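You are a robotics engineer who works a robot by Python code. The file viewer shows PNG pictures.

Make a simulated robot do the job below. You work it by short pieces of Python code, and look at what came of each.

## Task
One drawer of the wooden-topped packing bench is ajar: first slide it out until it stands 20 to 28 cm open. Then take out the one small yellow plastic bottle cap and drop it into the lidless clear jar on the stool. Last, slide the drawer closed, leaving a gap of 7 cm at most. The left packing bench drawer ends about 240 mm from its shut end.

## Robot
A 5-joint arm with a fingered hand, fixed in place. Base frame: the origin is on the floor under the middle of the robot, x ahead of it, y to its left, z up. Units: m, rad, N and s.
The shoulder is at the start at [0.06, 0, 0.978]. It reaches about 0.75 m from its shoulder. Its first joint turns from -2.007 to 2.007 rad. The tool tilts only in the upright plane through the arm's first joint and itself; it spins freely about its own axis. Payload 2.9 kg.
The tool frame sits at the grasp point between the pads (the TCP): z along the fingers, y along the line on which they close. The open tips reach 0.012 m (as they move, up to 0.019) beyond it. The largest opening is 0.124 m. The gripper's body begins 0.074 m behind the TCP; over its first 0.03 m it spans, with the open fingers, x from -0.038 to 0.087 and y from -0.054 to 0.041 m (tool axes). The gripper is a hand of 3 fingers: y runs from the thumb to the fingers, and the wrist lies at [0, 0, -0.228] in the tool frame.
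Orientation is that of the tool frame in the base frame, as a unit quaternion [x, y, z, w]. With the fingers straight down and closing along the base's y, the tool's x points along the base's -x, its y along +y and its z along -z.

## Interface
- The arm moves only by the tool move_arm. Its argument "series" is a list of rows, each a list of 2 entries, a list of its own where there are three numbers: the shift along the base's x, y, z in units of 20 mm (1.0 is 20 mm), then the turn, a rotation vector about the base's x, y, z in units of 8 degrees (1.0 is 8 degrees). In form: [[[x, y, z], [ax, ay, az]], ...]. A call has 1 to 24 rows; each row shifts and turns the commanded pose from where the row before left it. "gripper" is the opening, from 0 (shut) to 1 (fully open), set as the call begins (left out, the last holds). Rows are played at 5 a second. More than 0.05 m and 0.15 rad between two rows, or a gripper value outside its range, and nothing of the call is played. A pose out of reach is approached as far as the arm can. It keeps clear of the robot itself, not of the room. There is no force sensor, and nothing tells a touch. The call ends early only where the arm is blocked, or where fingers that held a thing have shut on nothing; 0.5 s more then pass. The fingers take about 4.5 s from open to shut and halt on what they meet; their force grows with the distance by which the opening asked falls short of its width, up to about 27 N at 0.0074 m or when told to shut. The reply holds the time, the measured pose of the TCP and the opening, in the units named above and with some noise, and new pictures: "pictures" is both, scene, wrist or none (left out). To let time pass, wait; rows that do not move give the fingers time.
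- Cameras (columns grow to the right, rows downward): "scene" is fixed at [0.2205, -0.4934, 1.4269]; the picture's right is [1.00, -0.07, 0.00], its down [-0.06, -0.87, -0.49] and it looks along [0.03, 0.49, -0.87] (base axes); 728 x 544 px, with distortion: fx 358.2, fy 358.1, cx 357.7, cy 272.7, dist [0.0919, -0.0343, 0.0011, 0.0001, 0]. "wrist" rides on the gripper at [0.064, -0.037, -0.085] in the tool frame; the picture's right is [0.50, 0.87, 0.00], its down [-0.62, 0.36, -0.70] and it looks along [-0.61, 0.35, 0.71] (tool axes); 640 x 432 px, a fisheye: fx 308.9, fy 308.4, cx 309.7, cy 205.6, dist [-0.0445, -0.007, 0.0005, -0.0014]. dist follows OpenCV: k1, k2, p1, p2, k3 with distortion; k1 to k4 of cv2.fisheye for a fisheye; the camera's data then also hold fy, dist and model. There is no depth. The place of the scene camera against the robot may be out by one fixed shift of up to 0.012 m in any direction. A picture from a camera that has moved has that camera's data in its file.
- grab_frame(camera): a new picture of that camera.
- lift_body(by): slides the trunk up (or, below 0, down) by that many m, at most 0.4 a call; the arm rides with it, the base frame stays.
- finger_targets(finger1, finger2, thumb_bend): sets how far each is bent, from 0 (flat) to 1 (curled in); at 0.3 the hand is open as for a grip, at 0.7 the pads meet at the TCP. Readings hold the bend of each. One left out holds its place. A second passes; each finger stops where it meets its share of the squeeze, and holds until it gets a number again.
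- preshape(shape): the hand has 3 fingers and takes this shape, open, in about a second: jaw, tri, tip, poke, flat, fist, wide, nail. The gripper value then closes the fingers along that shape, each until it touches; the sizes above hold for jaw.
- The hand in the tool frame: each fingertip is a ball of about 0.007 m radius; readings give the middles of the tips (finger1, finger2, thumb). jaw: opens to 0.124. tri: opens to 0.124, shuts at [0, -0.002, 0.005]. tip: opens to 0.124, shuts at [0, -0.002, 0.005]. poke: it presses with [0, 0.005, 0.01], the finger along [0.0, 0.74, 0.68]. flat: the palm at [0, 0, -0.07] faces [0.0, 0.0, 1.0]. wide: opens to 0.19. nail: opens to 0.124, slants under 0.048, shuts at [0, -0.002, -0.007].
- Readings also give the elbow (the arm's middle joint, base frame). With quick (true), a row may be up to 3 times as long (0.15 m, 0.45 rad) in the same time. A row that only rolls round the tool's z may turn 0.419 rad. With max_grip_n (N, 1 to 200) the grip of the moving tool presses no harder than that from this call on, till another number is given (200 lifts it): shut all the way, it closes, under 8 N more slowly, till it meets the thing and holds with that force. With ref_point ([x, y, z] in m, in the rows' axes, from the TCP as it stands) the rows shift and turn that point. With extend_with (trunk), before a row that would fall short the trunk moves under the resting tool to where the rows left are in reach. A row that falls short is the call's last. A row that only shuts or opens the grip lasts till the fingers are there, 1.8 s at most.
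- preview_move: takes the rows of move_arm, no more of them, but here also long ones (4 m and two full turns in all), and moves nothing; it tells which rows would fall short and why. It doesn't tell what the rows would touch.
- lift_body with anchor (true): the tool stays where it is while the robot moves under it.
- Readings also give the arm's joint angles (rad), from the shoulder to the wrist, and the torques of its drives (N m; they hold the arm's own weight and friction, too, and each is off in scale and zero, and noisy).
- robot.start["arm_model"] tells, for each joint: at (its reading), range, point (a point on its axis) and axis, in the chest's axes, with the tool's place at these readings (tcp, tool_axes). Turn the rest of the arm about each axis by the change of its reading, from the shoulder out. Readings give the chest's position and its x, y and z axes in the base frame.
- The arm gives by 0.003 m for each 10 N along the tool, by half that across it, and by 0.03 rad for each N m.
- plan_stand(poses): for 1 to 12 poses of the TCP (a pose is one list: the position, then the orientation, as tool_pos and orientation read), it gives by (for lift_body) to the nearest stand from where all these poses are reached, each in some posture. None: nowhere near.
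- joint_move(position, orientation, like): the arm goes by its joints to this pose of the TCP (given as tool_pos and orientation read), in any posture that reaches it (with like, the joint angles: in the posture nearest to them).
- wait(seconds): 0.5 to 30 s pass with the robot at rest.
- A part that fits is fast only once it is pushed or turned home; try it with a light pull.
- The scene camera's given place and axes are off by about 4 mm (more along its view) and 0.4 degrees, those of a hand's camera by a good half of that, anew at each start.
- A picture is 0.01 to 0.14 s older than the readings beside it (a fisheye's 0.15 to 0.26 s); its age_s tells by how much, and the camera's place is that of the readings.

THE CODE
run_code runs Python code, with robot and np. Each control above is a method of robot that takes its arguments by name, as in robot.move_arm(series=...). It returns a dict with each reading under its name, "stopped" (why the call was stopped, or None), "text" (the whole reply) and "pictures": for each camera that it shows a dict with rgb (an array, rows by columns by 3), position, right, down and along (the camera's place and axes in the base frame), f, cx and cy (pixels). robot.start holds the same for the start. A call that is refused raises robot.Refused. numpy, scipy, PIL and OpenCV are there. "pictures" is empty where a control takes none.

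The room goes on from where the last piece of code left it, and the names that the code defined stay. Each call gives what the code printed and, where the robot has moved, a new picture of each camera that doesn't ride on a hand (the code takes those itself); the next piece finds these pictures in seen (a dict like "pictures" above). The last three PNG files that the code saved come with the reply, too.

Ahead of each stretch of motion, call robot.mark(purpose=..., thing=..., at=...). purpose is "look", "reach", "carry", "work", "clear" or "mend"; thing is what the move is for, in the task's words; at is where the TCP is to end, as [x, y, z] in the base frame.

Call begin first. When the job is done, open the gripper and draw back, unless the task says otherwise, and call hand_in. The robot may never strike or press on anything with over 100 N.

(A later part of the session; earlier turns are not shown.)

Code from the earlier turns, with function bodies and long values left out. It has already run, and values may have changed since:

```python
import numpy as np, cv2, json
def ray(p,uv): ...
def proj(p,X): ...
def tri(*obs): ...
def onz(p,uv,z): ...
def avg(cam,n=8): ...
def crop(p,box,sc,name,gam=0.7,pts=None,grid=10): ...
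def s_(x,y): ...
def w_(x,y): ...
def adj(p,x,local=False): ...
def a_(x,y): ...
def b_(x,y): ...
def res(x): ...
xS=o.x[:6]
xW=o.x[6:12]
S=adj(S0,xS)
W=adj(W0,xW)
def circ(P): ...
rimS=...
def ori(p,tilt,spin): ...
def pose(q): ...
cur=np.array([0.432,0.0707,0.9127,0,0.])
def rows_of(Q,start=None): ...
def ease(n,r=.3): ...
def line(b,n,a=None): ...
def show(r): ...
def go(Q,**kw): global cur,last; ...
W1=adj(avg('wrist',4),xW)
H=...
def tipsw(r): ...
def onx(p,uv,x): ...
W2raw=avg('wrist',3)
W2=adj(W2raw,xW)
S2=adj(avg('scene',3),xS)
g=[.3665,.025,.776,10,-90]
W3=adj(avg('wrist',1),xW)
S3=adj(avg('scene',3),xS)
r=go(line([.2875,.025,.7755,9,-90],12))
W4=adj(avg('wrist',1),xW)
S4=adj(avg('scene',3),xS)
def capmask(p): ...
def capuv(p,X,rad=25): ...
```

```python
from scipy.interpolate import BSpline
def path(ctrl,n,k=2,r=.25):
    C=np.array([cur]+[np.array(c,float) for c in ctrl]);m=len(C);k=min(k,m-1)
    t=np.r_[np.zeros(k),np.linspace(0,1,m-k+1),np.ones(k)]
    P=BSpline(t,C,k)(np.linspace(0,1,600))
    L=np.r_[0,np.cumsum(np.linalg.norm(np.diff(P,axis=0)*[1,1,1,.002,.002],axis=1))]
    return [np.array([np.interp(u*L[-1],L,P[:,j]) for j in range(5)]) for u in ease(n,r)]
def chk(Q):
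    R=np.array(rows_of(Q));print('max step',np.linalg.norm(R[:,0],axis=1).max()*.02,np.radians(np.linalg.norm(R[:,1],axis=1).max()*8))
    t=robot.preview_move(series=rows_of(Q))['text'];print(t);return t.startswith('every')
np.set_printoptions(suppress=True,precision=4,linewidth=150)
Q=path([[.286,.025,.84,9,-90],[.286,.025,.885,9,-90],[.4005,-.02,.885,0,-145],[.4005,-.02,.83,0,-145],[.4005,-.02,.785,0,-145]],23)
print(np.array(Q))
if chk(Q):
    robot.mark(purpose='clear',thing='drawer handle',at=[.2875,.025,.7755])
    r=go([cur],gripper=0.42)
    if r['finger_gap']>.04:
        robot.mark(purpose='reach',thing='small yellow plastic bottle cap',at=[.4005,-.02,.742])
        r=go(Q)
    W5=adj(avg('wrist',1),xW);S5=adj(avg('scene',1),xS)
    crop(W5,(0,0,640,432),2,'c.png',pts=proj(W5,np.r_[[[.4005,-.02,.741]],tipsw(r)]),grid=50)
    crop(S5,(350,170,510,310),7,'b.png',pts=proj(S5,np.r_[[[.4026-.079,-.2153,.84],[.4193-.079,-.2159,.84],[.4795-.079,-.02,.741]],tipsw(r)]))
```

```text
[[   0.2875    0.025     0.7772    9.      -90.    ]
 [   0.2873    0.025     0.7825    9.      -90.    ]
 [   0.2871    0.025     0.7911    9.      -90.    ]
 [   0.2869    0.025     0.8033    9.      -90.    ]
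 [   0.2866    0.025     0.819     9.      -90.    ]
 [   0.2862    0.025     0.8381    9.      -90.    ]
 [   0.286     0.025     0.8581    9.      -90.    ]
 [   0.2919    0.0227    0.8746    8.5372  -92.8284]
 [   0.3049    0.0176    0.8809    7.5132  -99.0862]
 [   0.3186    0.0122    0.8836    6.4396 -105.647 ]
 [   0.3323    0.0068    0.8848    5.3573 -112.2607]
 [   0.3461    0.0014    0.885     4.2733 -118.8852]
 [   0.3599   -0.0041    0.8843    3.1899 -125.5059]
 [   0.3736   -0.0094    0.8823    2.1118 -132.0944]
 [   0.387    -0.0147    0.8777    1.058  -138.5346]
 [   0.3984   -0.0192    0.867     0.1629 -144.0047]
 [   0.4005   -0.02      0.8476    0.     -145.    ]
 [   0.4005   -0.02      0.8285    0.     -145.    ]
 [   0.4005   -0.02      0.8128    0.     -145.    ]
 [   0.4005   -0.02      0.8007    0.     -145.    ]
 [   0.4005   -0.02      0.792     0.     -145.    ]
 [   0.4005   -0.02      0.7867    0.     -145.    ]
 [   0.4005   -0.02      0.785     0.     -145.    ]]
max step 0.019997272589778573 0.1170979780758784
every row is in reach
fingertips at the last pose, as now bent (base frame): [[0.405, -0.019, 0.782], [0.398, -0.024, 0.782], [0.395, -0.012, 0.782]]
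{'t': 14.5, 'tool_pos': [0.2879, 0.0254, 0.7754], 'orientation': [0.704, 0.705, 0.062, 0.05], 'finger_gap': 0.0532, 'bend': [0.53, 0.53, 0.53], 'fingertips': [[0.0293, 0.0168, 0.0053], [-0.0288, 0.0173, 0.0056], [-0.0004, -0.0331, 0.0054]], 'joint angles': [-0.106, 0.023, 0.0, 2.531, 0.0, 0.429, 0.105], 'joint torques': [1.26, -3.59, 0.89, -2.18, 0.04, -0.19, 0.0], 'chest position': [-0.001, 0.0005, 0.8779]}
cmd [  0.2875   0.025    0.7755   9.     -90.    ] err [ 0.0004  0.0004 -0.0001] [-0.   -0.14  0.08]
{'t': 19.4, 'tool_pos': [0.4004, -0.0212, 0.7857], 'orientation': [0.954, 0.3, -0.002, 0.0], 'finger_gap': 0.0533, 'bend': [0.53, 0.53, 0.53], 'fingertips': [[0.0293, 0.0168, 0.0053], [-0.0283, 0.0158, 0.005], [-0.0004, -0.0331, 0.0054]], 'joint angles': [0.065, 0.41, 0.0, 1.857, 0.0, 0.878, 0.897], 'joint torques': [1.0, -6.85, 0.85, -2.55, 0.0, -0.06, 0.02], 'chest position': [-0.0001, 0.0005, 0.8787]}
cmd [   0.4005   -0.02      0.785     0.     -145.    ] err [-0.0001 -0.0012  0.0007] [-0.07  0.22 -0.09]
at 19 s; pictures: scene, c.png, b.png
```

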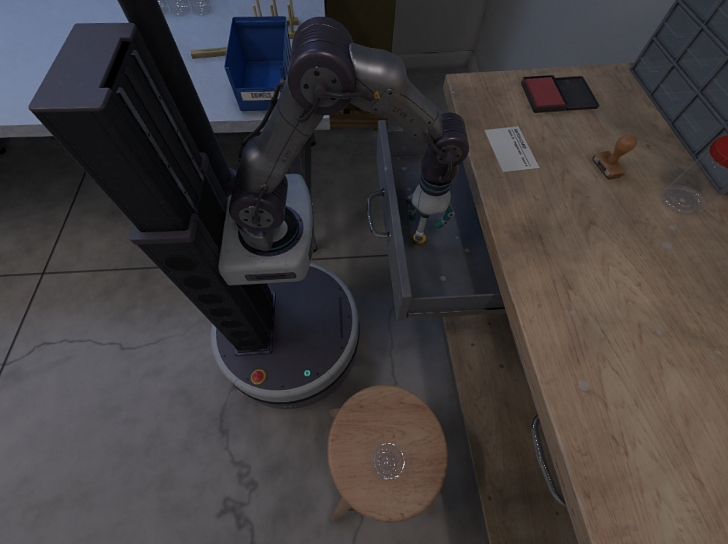

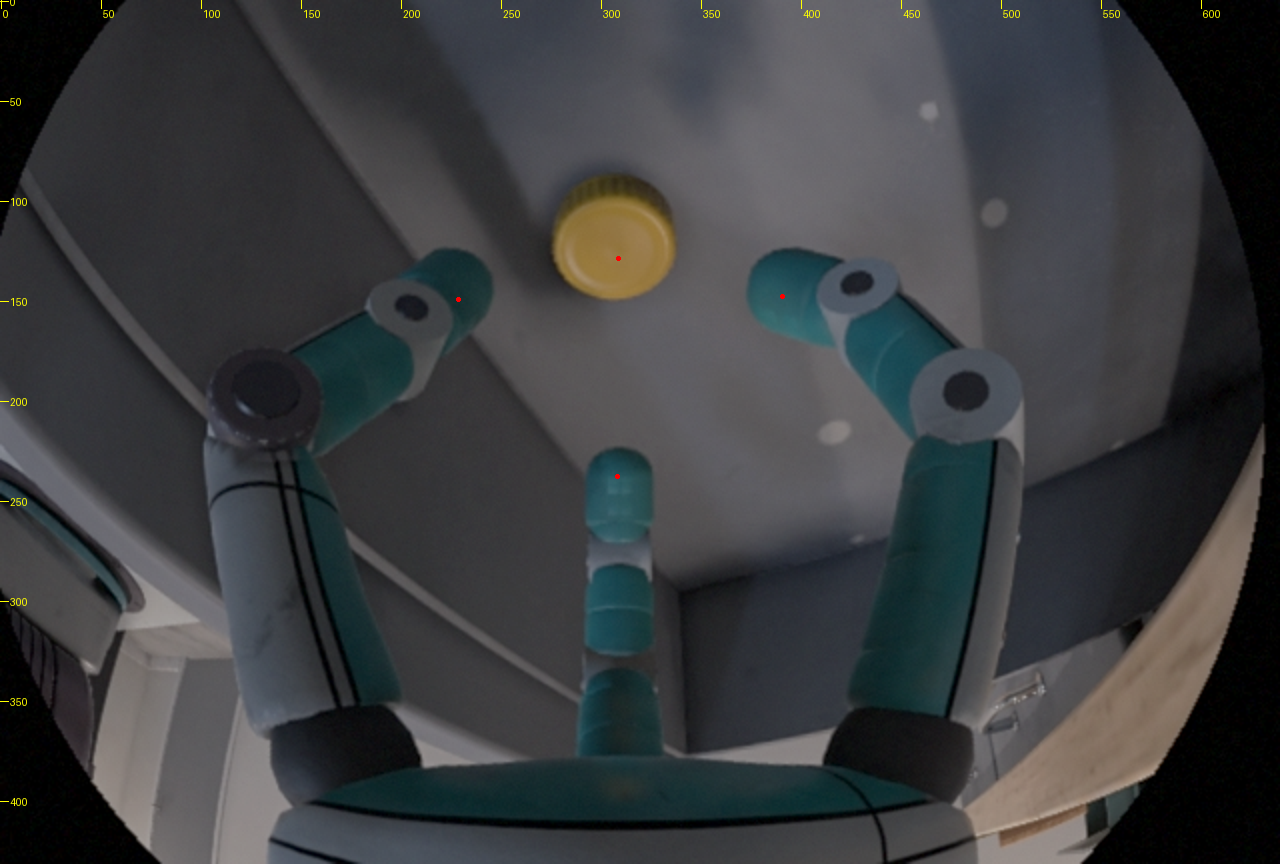

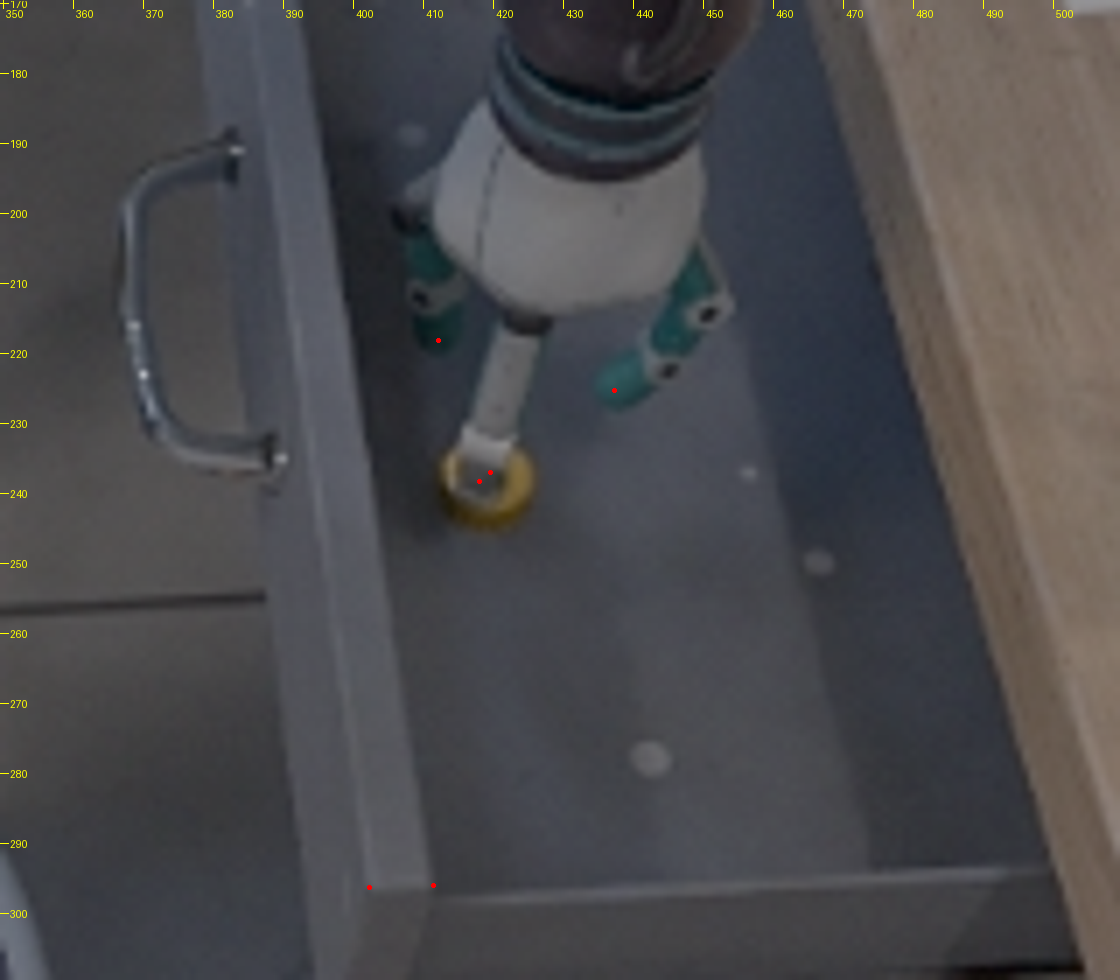

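```python
W5raw=avg('wrist',1)
def c_(x,y):return (350+x/7-.5,170+y/7-.5)
for nm,Wx in(('adj',W5),('raw',W5raw)):
    print(nm,[tri((S5,c_(*a)),(Wx,w_(*b))) for a,b in[((749,473),(929,111)),((819,562),(994,212)),((650,759),(834,432)),((488,474),(614,246))]])
    for z in(.739,.741):
        print(z,circ([onz(Wx,w_(*u),z) for u in[(553,248),(614,194),(676,245),(614,299)]]))
    print('bottom edge',[onz(Wx,w_(614,174),z) for z in(.727,.729)])
crop(W5raw,(260,70,360,170),9,'c.png')
```

```text
adj [(array([ 0.4903, -0.016 ,  0.7261]), [0.0004, 0.0004]), (array([ 0.5061, -0.0528,  0.7257]), [0.0004, 0.0004]), (array([ 0.4376, -0.1224,  0.7256]), [0.0002, 0.0002]), (array([ 0.4003, -0.0182,  0.7377]), [0.0, 0.0])]
0.739 (array([ 0.4003, -0.0183]), 0.0149)
0.741 (array([ 0.4009, -0.0172]), 0.0147)
bottom edge [array([ 0.4066, -0.0045,  0.727 ]), array([ 0.407 , -0.0038,  0.729 ])]
raw [(array([ 0.4893, -0.017 ,  0.7274]), [0.0008, 0.0008]), (array([ 0.5051, -0.0537,  0.727 ]), [0.0008, 0.0008]), (array([ 0.4367, -0.1232,  0.727 ]), [0.0006, 0.0006]), (array([ 0.3996, -0.0191,  0.7393]), [0.0004, 0.0004])]
0.739 (array([ 0.3989, -0.0199]), 0.015)
0.741 (array([ 0.3994, -0.0189]), 0.0148)
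bottom edge [array([ 0.4052, -0.006 ,  0.727 ]), array([ 0.4056, -0.0053,  0.729 ])]
at 19 s; pictures: c.png
```

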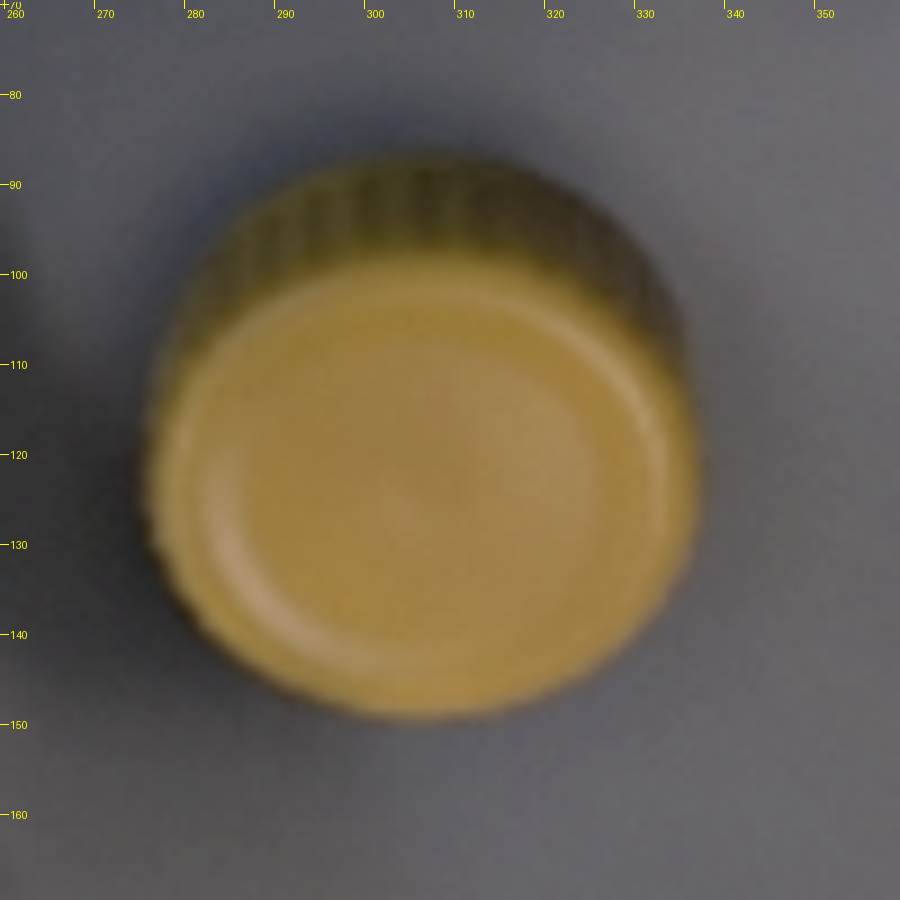

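```python
r=go(line([.3995,-.019,.7402,0,-145],7))
r=go([cur]*2,gripper=0.0,max_grip_n=8)
W6=avg('wrist',1)
print(tipsw(r))
crop(W6,(0,0,640,432),2,'c.png',pts=proj(W6,np.r_[[[.3995,-.0195,.7395]],tipsw(r)]),grid=50)
```

```text
{'t': 21.2, 'tool_pos': [0.3998, -0.018, 0.7411], 'orientation': [0.954, 0.3, -0.002, 0.0], 'finger_gap': 0.0533, 'bend': [0.53, 0.53, 0.53], 'fingertips': [[0.0293, 0.0168, 0.0053], [-0.0283, 0.0158, 0.005], [-0.0004, -0.0331, 0.0054]], 'joint angles': [0.056, 0.497, 0.0, 1.941, 0.0, 0.707, 0.906], 'joint torques': [1.05, -7.01, 0.98, -2.64, 0.01, -0.07, 0.01], 'chest position': [0.0, 0.0005, 0.8787]}
cmd [   0.3995   -0.019     0.7402    0.     -145.    ] err [0.0003 0.001  0.0009] [-0.07  0.22 -0.09]
{'t': 22.9, 'tool_pos': [0.4, -0.018, 0.7408], 'orientation': [0.954, 0.3, -0.002, 0.0], 'finger_gap': 0.0264, 'bend': [0.62, 0.61, 0.62], 'fingertips': [[0.0171, 0.0105, 0.0048], [-0.0177, 0.0111, 0.0053], [0.0002, -0.0186, 0.0053]], 'joint angles': [0.056, 0.497, 0.0, 1.939, 0.0, 0.707, 0.906], 'joint torques': [0.96, -7.45, 0.95, -2.44, 0.05, -0.02, 0.02], 'chest position': [0.0, 0.0005, 0.8787]}
cmd [   0.3995   -0.019     0.7402    0.     -145.    ] err [0.0005 0.001  0.0006] [-0.07  0.22 -0.09]
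[[ 0.42   -0.0168  0.7359]
 [ 0.3918 -0.0372  0.7356]
 [ 0.3895 -0.0026  0.7355]]
at 23 s; pictures: scene, c.png
```

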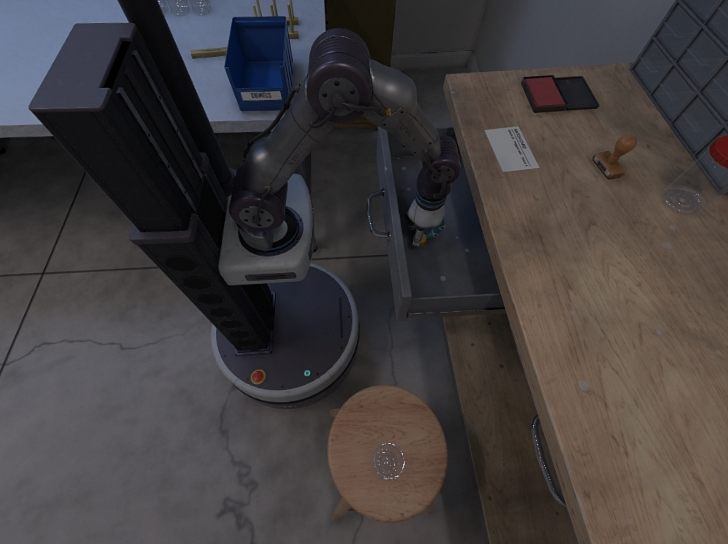

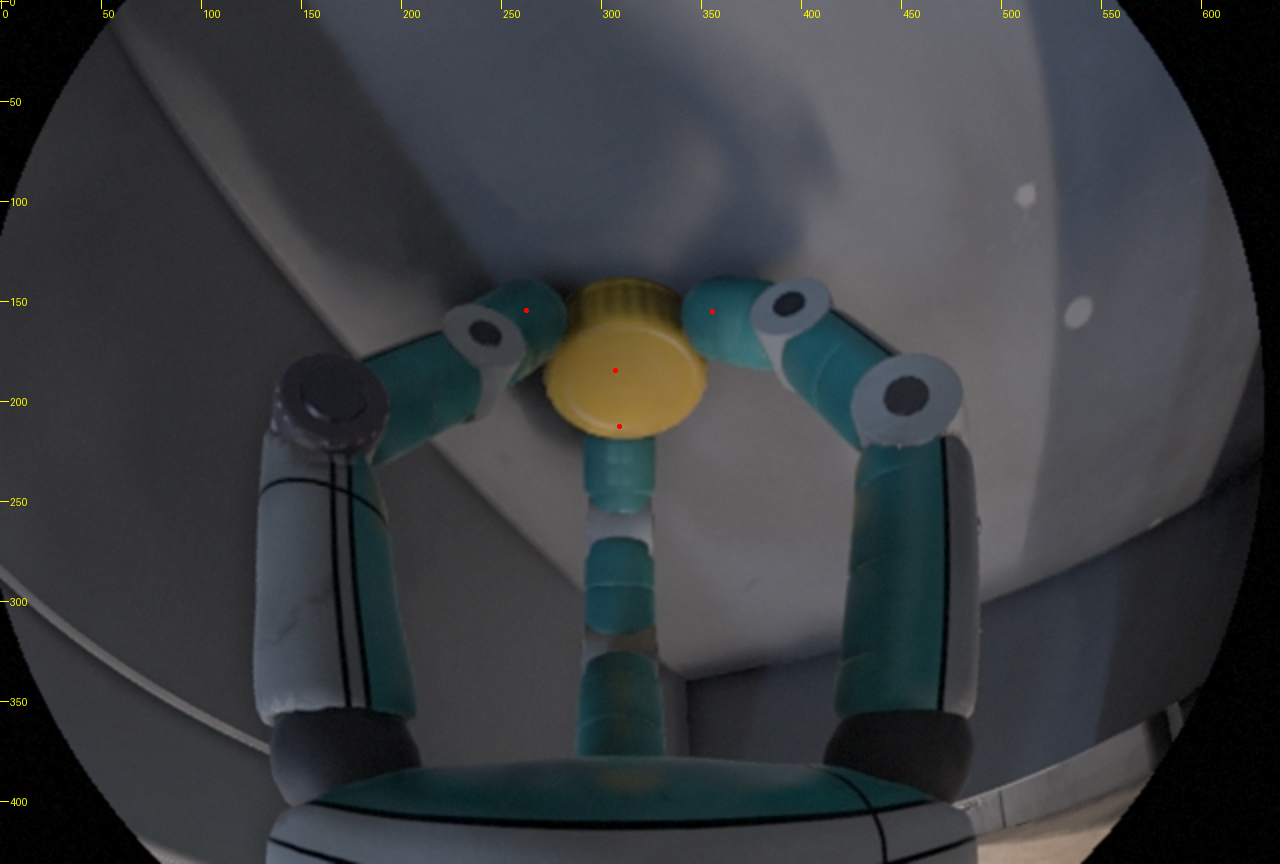

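```python
print('jar bottom',tri((S,(385.4,462.2)),(W3,w_(279,450))))
def ring(c,rad,n=16):return np.array([[c[0]+rad*np.cos(a),c[1]+rad*np.sin(a),c[2]] for a in np.linspace(0,2*np.pi,n,endpoint=False)])
crop(W3,(90,195,180,300),10,'c.png',pts=proj(W3,np.r_[ring([.293,-.46,.55],.032),ring([.293,-.46,.455],.032)]))
print('side wall top',[onz(S,b_(600,767),z) for z in(.80,.81,.82)])
Q=path([[.3995,-.019,.80,0,-145],[.3995,-.03,.875,0,-147],[.405,-.20,.885,2,-172],[.375,-.33,.865,5,-188],[.295,-.455,.77,8,-205],[.293,-.46,.70,8,-206],[.293,-.46,.635,8,-206]],24,r=.22)
print(np.array(Q));chk(Q)
print(robot.preview_move(series=rows_of(Q[1:]+[[.293,-.46,.57,8,-206]]))['text'])
```

```text
jar bottom (array([ 0.2896, -0.4596,  0.4526]), [0.0033, 0.0033])
side wall top [array([ 0.4499, -0.2022,  0.8   ]), array([ 0.4463, -0.2068,  0.81  ]), array([ 0.4427, -0.2114,  0.82  ])]
[[   0.3995   -0.019     0.7439    0.     -145.001 ]
 [   0.3995   -0.0191    0.7551    0.     -145.0164]
 [   0.3995   -0.0195    0.7738    0.     -145.0885]
 [   0.3995   -0.0207    0.7999    0.     -145.3102]
 [   0.3995   -0.0239    0.8333    0.     -145.8933]
 [   0.4      -0.0446    0.8641    0.1919 -149.0832]
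 [   0.4011   -0.0804    0.876     0.5964 -154.4028]
 [   0.4023   -0.118     0.8802    1.0351 -159.9354]
 [   0.4025   -0.1558    0.8816    1.5249 -165.4043]
 [   0.4007   -0.1937    0.8813    2.1034 -170.6973]
 [   0.3964   -0.2315    0.879     2.7854 -175.7463]
 [   0.3891   -0.2687    0.8744    3.5857 -180.4574]
 [   0.3785   -0.3044    0.8654    4.415  -184.9266]
 [   0.3651   -0.3377    0.8517    5.1959 -189.2045]
 [   0.3495   -0.3684    0.8344    5.9232 -193.2499]
 [   0.3324   -0.3966    0.8143    6.5991 -197.0623]
 [   0.3155   -0.4231    0.7916    7.2289 -200.6706]
 [   0.3008   -0.4464    0.7643    7.7704 -203.884 ]
 [   0.2938   -0.4579    0.7283    8.     -205.5879]
 [   0.2933   -0.4593    0.6947    8.     -205.8635]
 [   0.2931   -0.4598    0.6686    8.     -205.9619]
 [   0.293    -0.46      0.6499    8.     -205.993 ]
 [   0.293    -0.46      0.6387    8.     -205.9996]
 [   0.293    -0.46      0.635     8.     -206.    ]]
max step 0.038796345246954626 0.09686611885475108
every row is in reach
fingertips at the last pose, as now bent (base frame): [[0.304, -0.477, 0.634], [0.272, -0.463, 0.63], [0.301, -0.445, 0.629]]
every row is in reach
fingertips at the last pose, as now bent (base frame): [[0.304, -0.477, 0.569], [0.272, -0.463, 0.565], [0.301, -0.445, 0.564]]
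at 23 s; pictures: scene, c.png
```

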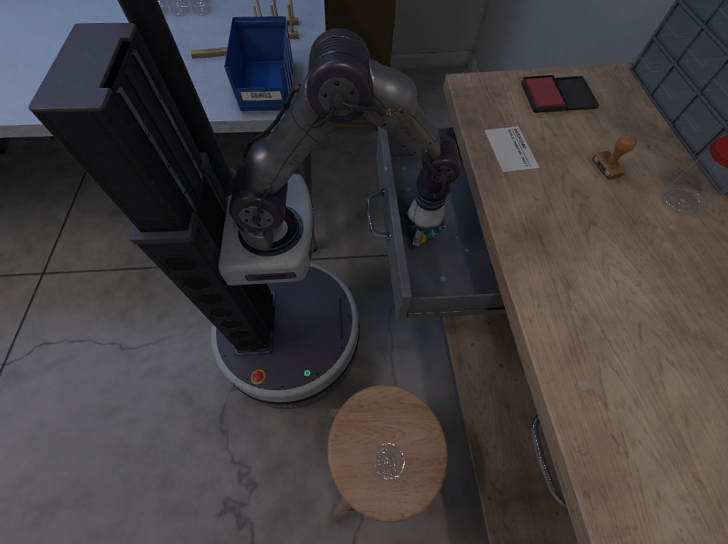

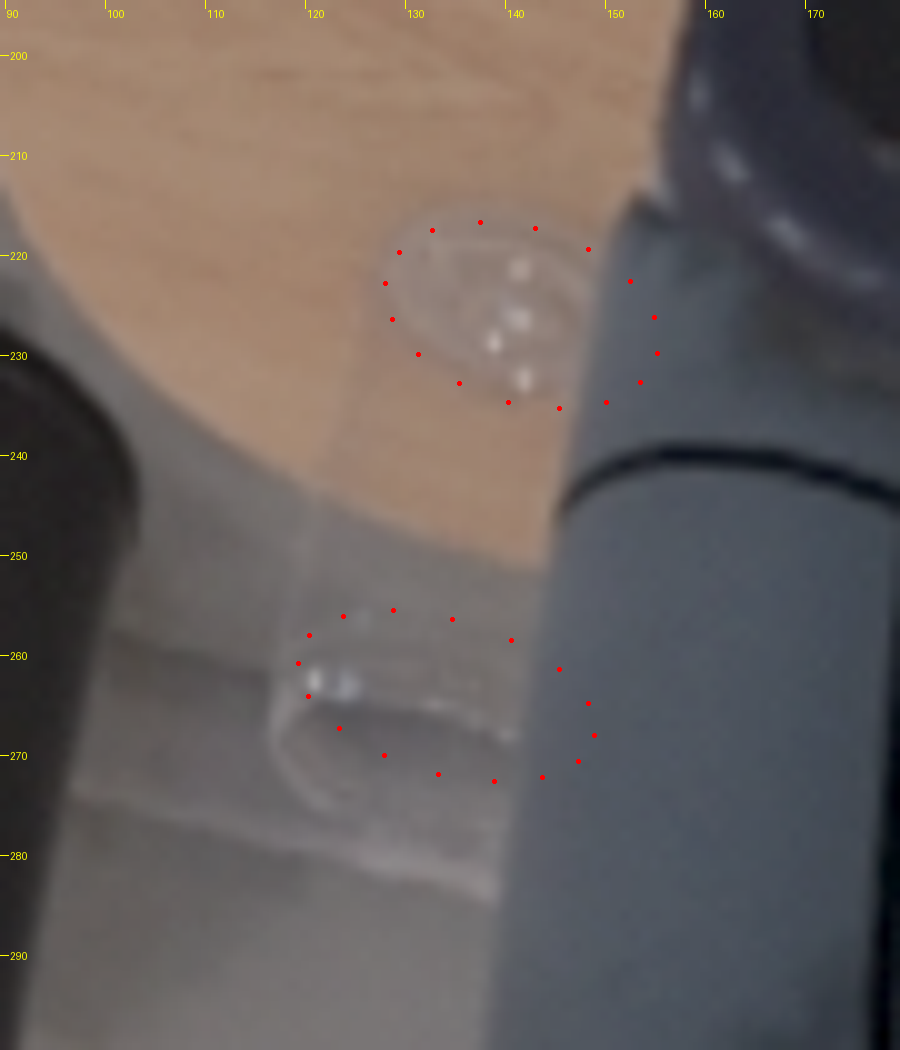

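```python
robot.mark(purpose='carry',thing='yellow bottle cap to the lidless clear jar on the stool',at=[.291,-.46,.583])
Q=path([[.3995,-.019,.80,0,-145],[.3995,-.03,.875,0,-147],[.405,-.20,.885,2,-172],[.375,-.33,.865,5,-188],[.294,-.455,.77,8,-205],[.2915,-.46,.70,8,-206],[.2915,-.46,.625,8,-206]],24,r=.24)
r=go(Q)
W7=avg('wrist',1);S7=adj(avg('scene',1),xS)
print(tipsw(r))
crop(W7,(0,0,640,432),2,'c.png',grid=50)
crop(W7,(220,20,400,220),5,'b.png',pts=proj(W7,np.r_[ring([.2913,-.4604,.567],.0316),ring([.2913,-.4604,.455],.032)]))
```

```text
{'t': 29.0, 'tool_pos': [0.2899, -0.4617, 0.6268], 'orientation': [0.972, -0.225, 0.043, 0.053], 'finger_gap': 0.0272, 'bend': [0.62, 0.61, 0.62], 'fingertips': [[0.0166, 0.0101, 0.004], [-0.0182, 0.0111, 0.0048], [0.0002, -0.0186, 0.0053]], 'joint angles': [1.107, 1.171, 0.0, 1.044, 0.0, 0.789, 0.918], 'joint torques': [1.42, -11.76, 0.88, -3.09, 0.04, -0.13, 0.0], 'chest position': [0.0005, -0.0005, 0.8783]}
cmd [   0.2915   -0.46      0.625     8.     -206.    ] err [-0.0016 -0.0017  0.0018] [ 0.12  0.15 -0.07]
[[ 0.3005 -0.4784  0.6255]
 [ 0.269  -0.4643  0.621 ]
 [ 0.2986 -0.4458  0.62  ]]
at 29 s; pictures: scene, c.png, b.png
```

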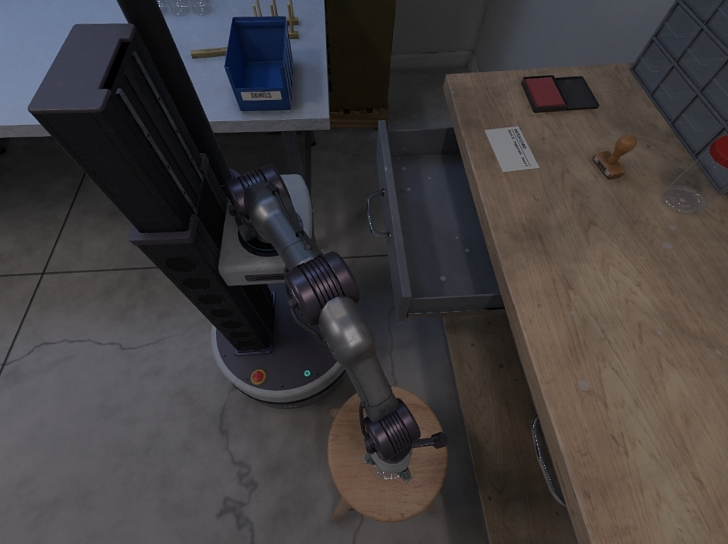

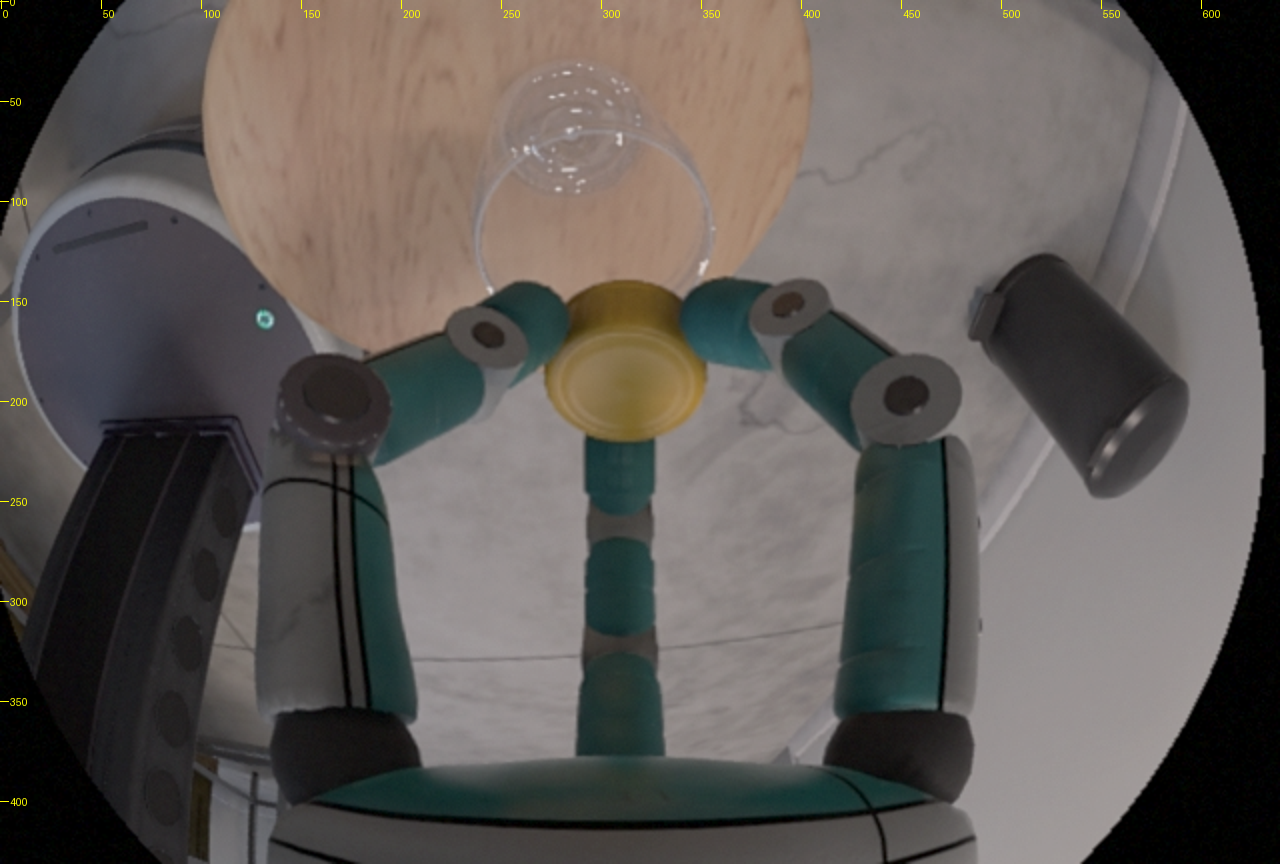

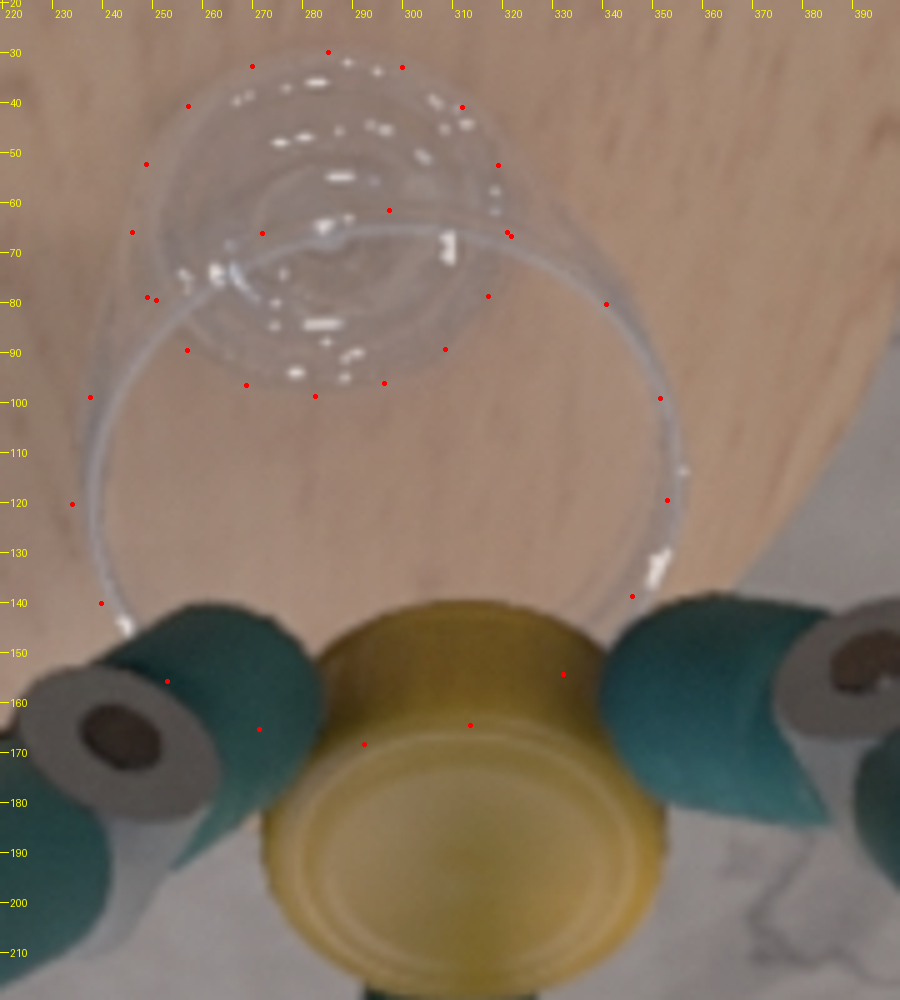

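```python
rimW=[(220+x/5-.5,20+y/5-.5) for x,y in[(125,625),(94,500),(150,345),(400,229),(600,305),(677,470),(657,568)]]
for z in(.565,.57,.575):print(z,circ([onz(W7,u,z) for u in rimW]),circ([onz(S,u,z) for u in rimS]))
r=go(line([.2925,-.4595,.587,8,-206],6))
robot.mark(purpose='clear',thing='yellow bottle cap: let it drop into the jar',at=[.2925,-.4595,.587])
r=go([cur]*2,gripper=0.47)
W8=avg('wrist',1)
crop(W8,(0,0,640,432),2,'c.png',grid=50)
```

```text
0.565 (array([ 0.289 , -0.4621]), 0.0314) (array([ 0.2915, -0.4604]), 0.0316)
0.57 (array([ 0.2913, -0.4615]), 0.0304) (array([ 0.2911, -0.4606]), 0.0314)
0.575 (array([ 0.2937, -0.461 ]), 0.0293) (array([ 0.2908, -0.4607]), 0.0312)
{'t': 30.7, 'tool_pos': [0.294, -0.4591, 0.5876], 'orientation': [0.972, -0.225, 0.044, 0.052], 'finger_gap': 0.0273, 'bend': [0.62, 0.61, 0.62], 'fingertips': [[0.0166, 0.0101, 0.004], [-0.0182, 0.0111, 0.0048], [0.0002, -0.0186, 0.0053]], 'joint angles': [1.1, 1.265, 0.0, 1.009, 0.0, 0.731, 0.925], 'joint torques': [0.67, -11.15, 0.83, -2.74, 0.03, -0.14, 0.07], 'chest position': [0.0004, -0.0005, 0.8783]}
cmd [   0.2925   -0.4595    0.587     8.     -206.    ] err [0.0015 0.0004 0.0006] [ 0.2   0.03 -0.06]
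{'t': 32.1, 'tool_pos': [0.2941, -0.4588, 0.5873], 'orientation': [0.972, -0.225, 0.043, 0.052], 'finger_gap': 0.0585, 'bend': [0.51, 0.51, 0.51], 'fingertips': [[0.0317, 0.0185, 0.0047], [-0.0314, 0.0174, 0.0047], [-0.0006, -0.0357, 0.005]], 'joint angles': [1.1, 1.265, 0.0, 1.011, 0.0, 0.73, 0.927], 'joint torques': [0.98, -11.62, 0.95, -2.76, 0.01, -0.09, 0.05], 'chest position': [0.0004, -0.0004, 0.8783]}
cmd [   0.2925   -0.4595    0.587     8.     -206.    ] err [0.0016 0.0007 0.0003] [ 0.22  0.14 -0.07]
at 32 s; pictures: scene, c.png
```

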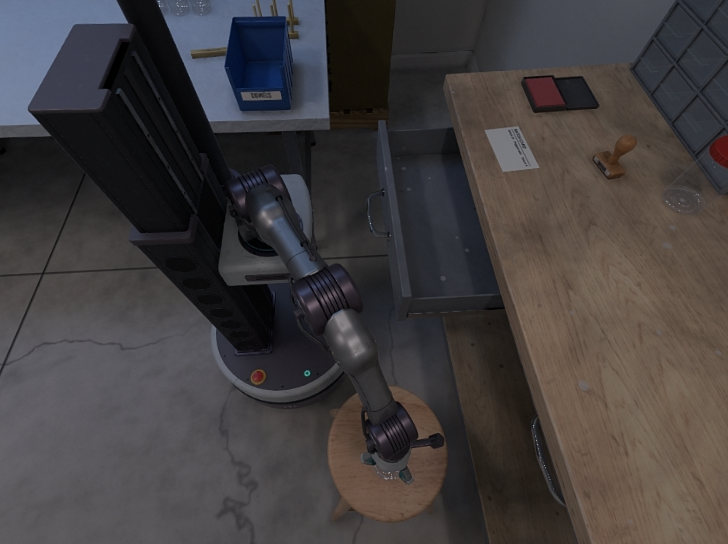

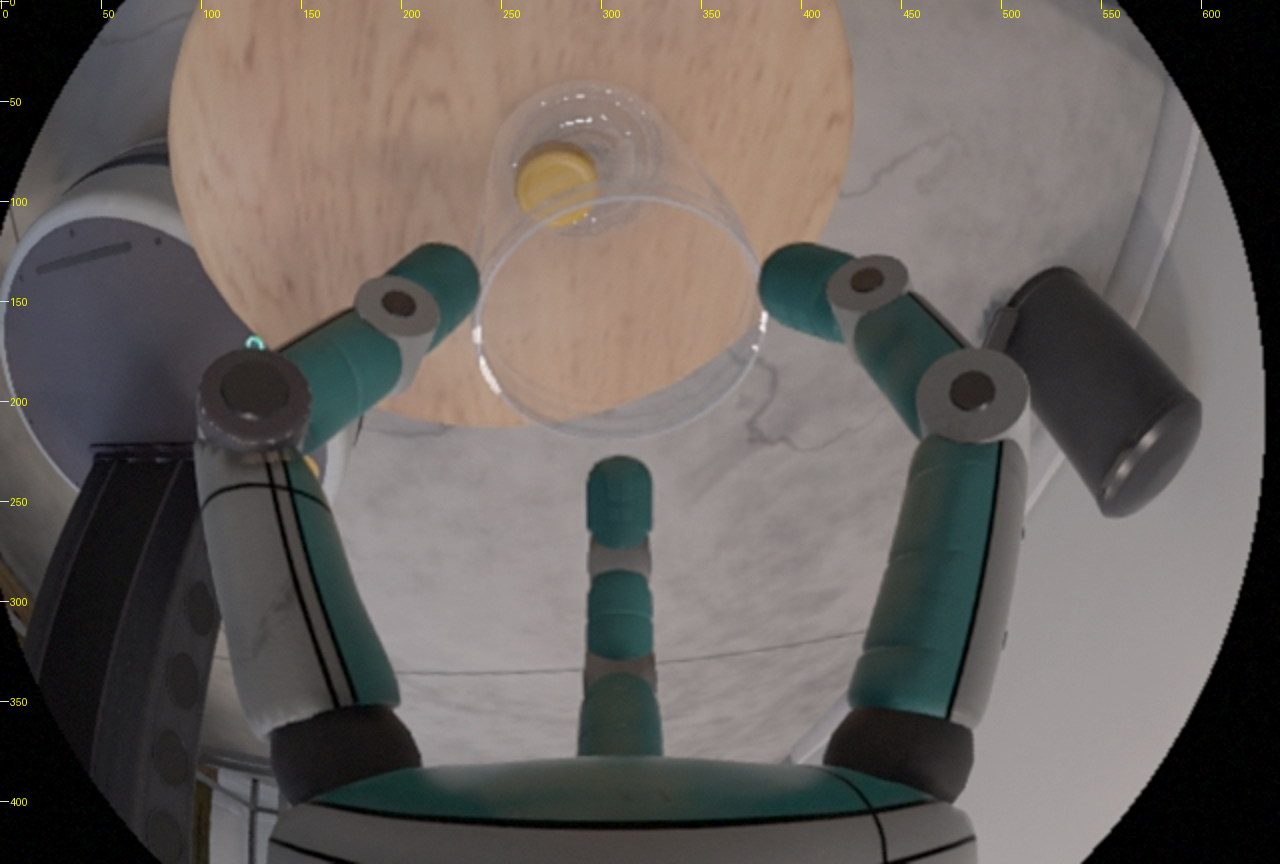

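```python
Q=path([[.2925,-.4595,.68,8,-206],[.275,-.35,.87,8,-175],[.275,-.15,.885,8,-128],[.284,.025,.885,9,-90],[.284,.025,.84,9,-90],[.2845,.025,.812,9,-90]],24,r=.22)
print(np.array(Q))
if chk(Q):
    robot.mark(purpose='reach',thing='handle of the packing bench drawer',at=[.2875,.025,.775])
    r=go(Q)
    W9=avg('wrist',1);S9=adj(avg('scene',1),xS)
    crop(W9,(0,0,640,432),2,'c.png',pts=proj(W9,np.r_[H-[.0795,0,0],tipsw(r)]),grid=50)
```

```text
[[   0.2925   -0.4595    0.5909    8.     -205.9929]
 [   0.2924   -0.4591    0.6026    8.     -205.8914]
 [   0.2922   -0.4576    0.622     8.     -205.4539]
 [   0.2915   -0.4535    0.6488    8.     -204.2994]
 [   0.2902   -0.4452    0.6825    8.     -201.9553]
 [   0.2881   -0.4317    0.7206    8.     -198.1296]
 [   0.2854   -0.4148    0.7567    8.     -193.3436]
 [   0.2823   -0.3949    0.7908    8.     -187.755 ]
 [   0.2795   -0.3707    0.8212    8.     -181.2304]
 [   0.2774   -0.3417    0.8461    8.     -173.7608]
 [   0.2759   -0.3086    0.864     8.     -165.5442]
 [   0.2751   -0.2729    0.8745    8.     -156.9119]
 [   0.275    -0.2359    0.8785    8.0025 -148.1838]
 [   0.2753   -0.1986    0.8809    8.0341 -139.5285]
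 [   0.2759   -0.1612    0.8828    8.1044 -130.9677]
 [   0.2769   -0.1238    0.8841    8.2167 -122.5124]
 [   0.2784   -0.0862    0.8849    8.3749 -114.1755]
 [   0.2802   -0.0485    0.8848    8.5799 -105.962 ]
 [   0.2822   -0.0109    0.8821    8.7948  -97.7985]
 [   0.2837    0.0196    0.8723    8.9694  -91.1631]
 [   0.2841    0.025     0.8471    9.      -90.    ]
 [   0.2843    0.025     0.8276    9.      -90.    ]
 [   0.2844    0.025     0.8159    9.      -90.    ]
 [   0.2845    0.025     0.812     9.      -90.    ]]
max step 0.040406756377936656 0.1519631923650654
every row is in reach
fingertips at the last pose, as now bent (base frame): [[0.303, 0.056, 0.811], [0.303, -0.006, 0.81], [0.249, 0.025, 0.803]]
Traceback (most recent call last):
  File "code17", line 6, in <module>
    r=go(Q)
  File "code5", line 24, in go
    r=robot.move_arm(series=rows_of(Q),**kw);cur=np.array(Q[-1],float);last=r;show(r)
Refused: row 13 steps farther than a row can; nothing moved
at 32 s; pictures: scene
```

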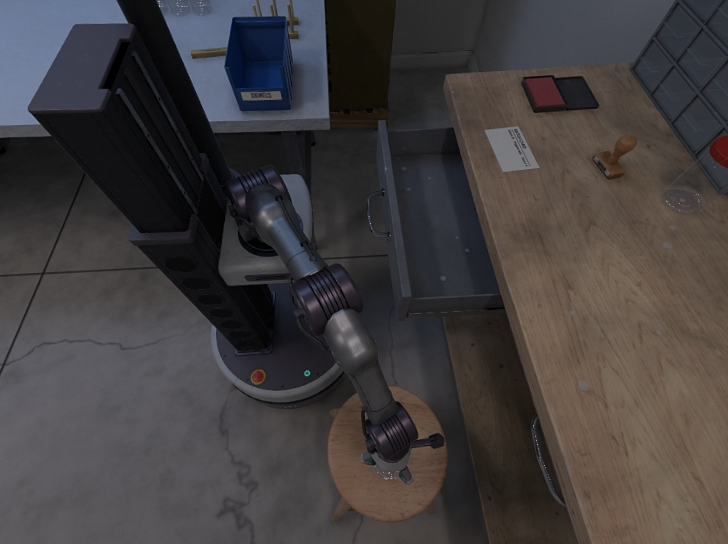

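```python
Q=path([[.2925,-.4595,.68,8,-200],[.275,-.35,.87,8,-164],[.275,-.15,.885,8,-124],[.284,.025,.885,9,-90],[.284,.025,.84,9,-90],[.2845,.025,.812,9,-90]],24,r=.22)
if chk(Q):
    robot.mark(purpose='reach',thing='handle of the packing bench drawer',at=[.2875,.025,.775])
    r=go(Q)
    W9=avg('wrist',1);S9=adj(avg('scene',1),xS)
    crop(W9,(0,0,640,432),2,'c.png',pts=proj(W9,np.r_[H-[.0795,0,0],tipsw(r)]),grid=50)
```

```text
max step 0.03956937425330408 0.13700633781279029
every row is in reach
fingertips at the last pose, as now bent (base frame): [[0.303, 0.055, 0.811], [0.303, -0.007, 0.81], [0.25, 0.024, 0.803]]
{'t': 38.0, 'tool_pos': [0.2862, 0.0248, 0.8132], 'orientation': [0.706, 0.704, 0.062, 0.051], 'finger_gap': 0.0586, 'bend': [0.51, 0.51, 0.51], 'fingertips': [[0.0317, 0.0185, 0.0047], [-0.0314, 0.0174, 0.0047], [-0.0006, -0.0357, 0.005]], 'joint angles': [-0.108, -0.093, 0.0, 2.442, 0.0, 0.632, 0.11], 'joint torques': [1.37, -1.95, 0.9, -2.84, 0.04, -0.06, -0.02], 'chest position': [0.0, 0.0017, 0.8781]}
cmd [  0.2845   0.025    0.812    9.     -90.    ] err [ 0.0017 -0.0002  0.0012] [-0.08 -0.22 -0.17]
at 38 s; pictures: scene, c.png
```

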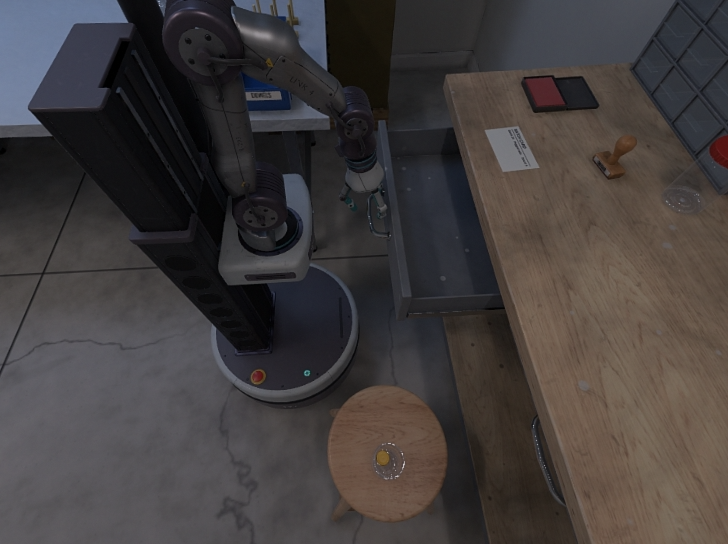

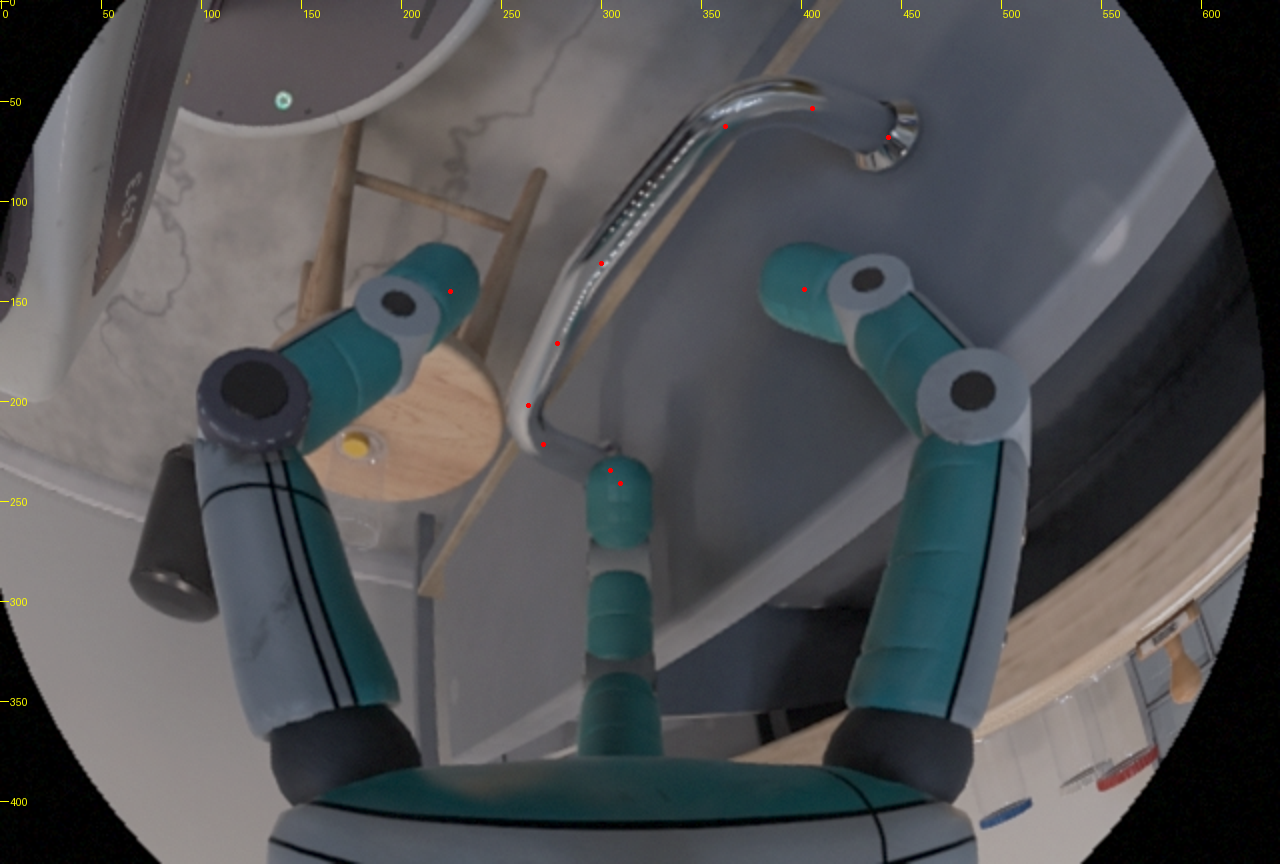

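```python
g=[.287,.025,.7755,9,-90]
def barpose(bx,t):
    a=np.radians(t);return np.array([bx+.003*np.cos(a)+.006*np.sin(a),.025,.781+.003*np.sin(a)-.006*np.cos(a),t,-90])
P=[barpose(.2832+(.5065-.2832)*u,9+51*u**1.3) for u in ease(24,.35)]
print(np.array(P)[[0,6,12,18,23]])
t=robot.preview_move(series=rows_of([g]+P[1:]))['text'];print(t)
R=np.array(rows_of(P,g));print(np.linalg.norm(R[:,0],axis=1).max()*.02,np.radians(np.linalg.norm(R[:,1],axis=1).max()*8))
if t.startswith('every'):
    r=go(line(g,6))
    r=go([cur],gripper=0.06,max_grip_n=12)
    robot.mark(purpose='work',thing='packing bench drawer: slide it closed',at=[float(v) for v in P[-1][:3]])
    r=go(P)
    W10=avg('wrist',1);S10=adj(avg('scene',1),xS)
    crop(W10,(0,0,640,432),2,'c.png',pts=proj(W10,np.r_[H+[.1465,0,0],tipsw(r)]),grid=50)
    crop(S10,(380,120,540,320),5,'b.png')
```

```text
[[  0.288    0.025    0.7755   9.0366 -90.    ]
 [  0.3293   0.025    0.776   14.7567 -90.    ]
 [  0.4149   0.025    0.7776  33.2246 -90.    ]
 [  0.4918   0.025    0.7799  53.7757 -90.    ]
 [  0.5132   0.025    0.7806  60.     -90.    ]]
every row is in reach
fingertips at the last pose, as now bent (base frame): [[0.526, 0.055, 0.796], [0.528, -0.007, 0.793], [0.5, 0.026, 0.748]]
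0.014538989898338106 0.06726356941914303
{'t': 39.5, 'tool_pos': [0.2885, 0.0243, 0.7753], 'orientation': [0.706, 0.704, 0.062, 0.051], 'finger_gap': 0.0586, 'bend': [0.51, 0.51, 0.51], 'fingertips': [[0.0317, 0.0185, 0.0047], [-0.0314, 0.0174, 0.0047], [-0.0006, -0.0357, 0.005]], 'joint angles': [-0.105, 0.026, 0.0, 2.529, 0.0, 0.426, 0.105], 'joint torques': [0.84, -3.14, 0.84, -2.31, -0.02, -0.13, 0.05], 'chest position': [0.0001, 0.0017, 0.8781]}
cmd [  0.287    0.025    0.7755   9.     -90.    ] err [ 0.0015 -0.0007 -0.0002] [-0.07 -0.22 -0.17]
{'t': 41.5, 'tool_pos': [0.2884, 0.024, 0.775], 'orientation': [0.705, 0.704, 0.062, 0.051], 'finger_gap': 0.0124, 'bend': [0.71, 0.72, 0.66], 'fingertips': [[0.0059, 0.0033, 0.0016], [-0.0053, 0.0032, 0.0012], [0.0003, -0.0101, 0.0041]], 'joint angles': [-0.103, 0.026, 0.0, 2.532, 0.0, 0.421, 0.105], 'joint torques': [1.88, -4.31, 1.07, -2.75, 0.02, 0.07, 0.01], 'chest position': [0.001, 0.0018, 0.8784]}
cmd [  0.287    0.025    0.7755   9.     -90.    ] err [ 0.0014 -0.001  -0.0005] [-0.07 -0.22 -0.09]
{'t': 46.4, 'tool_pos': [0.5163, 0.0234, 0.7834], 'orientation': [0.613, 0.614, 0.369, 0.333], 'finger_gap': 0.012, 'bend': [0.72, 0.72, 0.66], 'fingertips': [[0.004, 0.0033, 0.0022], [-0.0053, 0.0032, 0.0012], [0.0001, -0.0133, 0.0053]], 'joint angles': [-0.051, 0.539, 0.0, 2.4, 0.0, -0.843, 0.051], 'joint torques': [0.32, -11.4, 0.94, -3.73, 0.06, -2.45, 0.05], 'chest position': [0.0015, 0.0006, 0.8778]}
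cmd [  0.5132   0.025    0.7806  60.     -90.    ] err [ 0.0031 -0.0016  0.0028] [-0.22  0.37 -0.02]
at 46 s; pictures: scene, c.png, b.png
```

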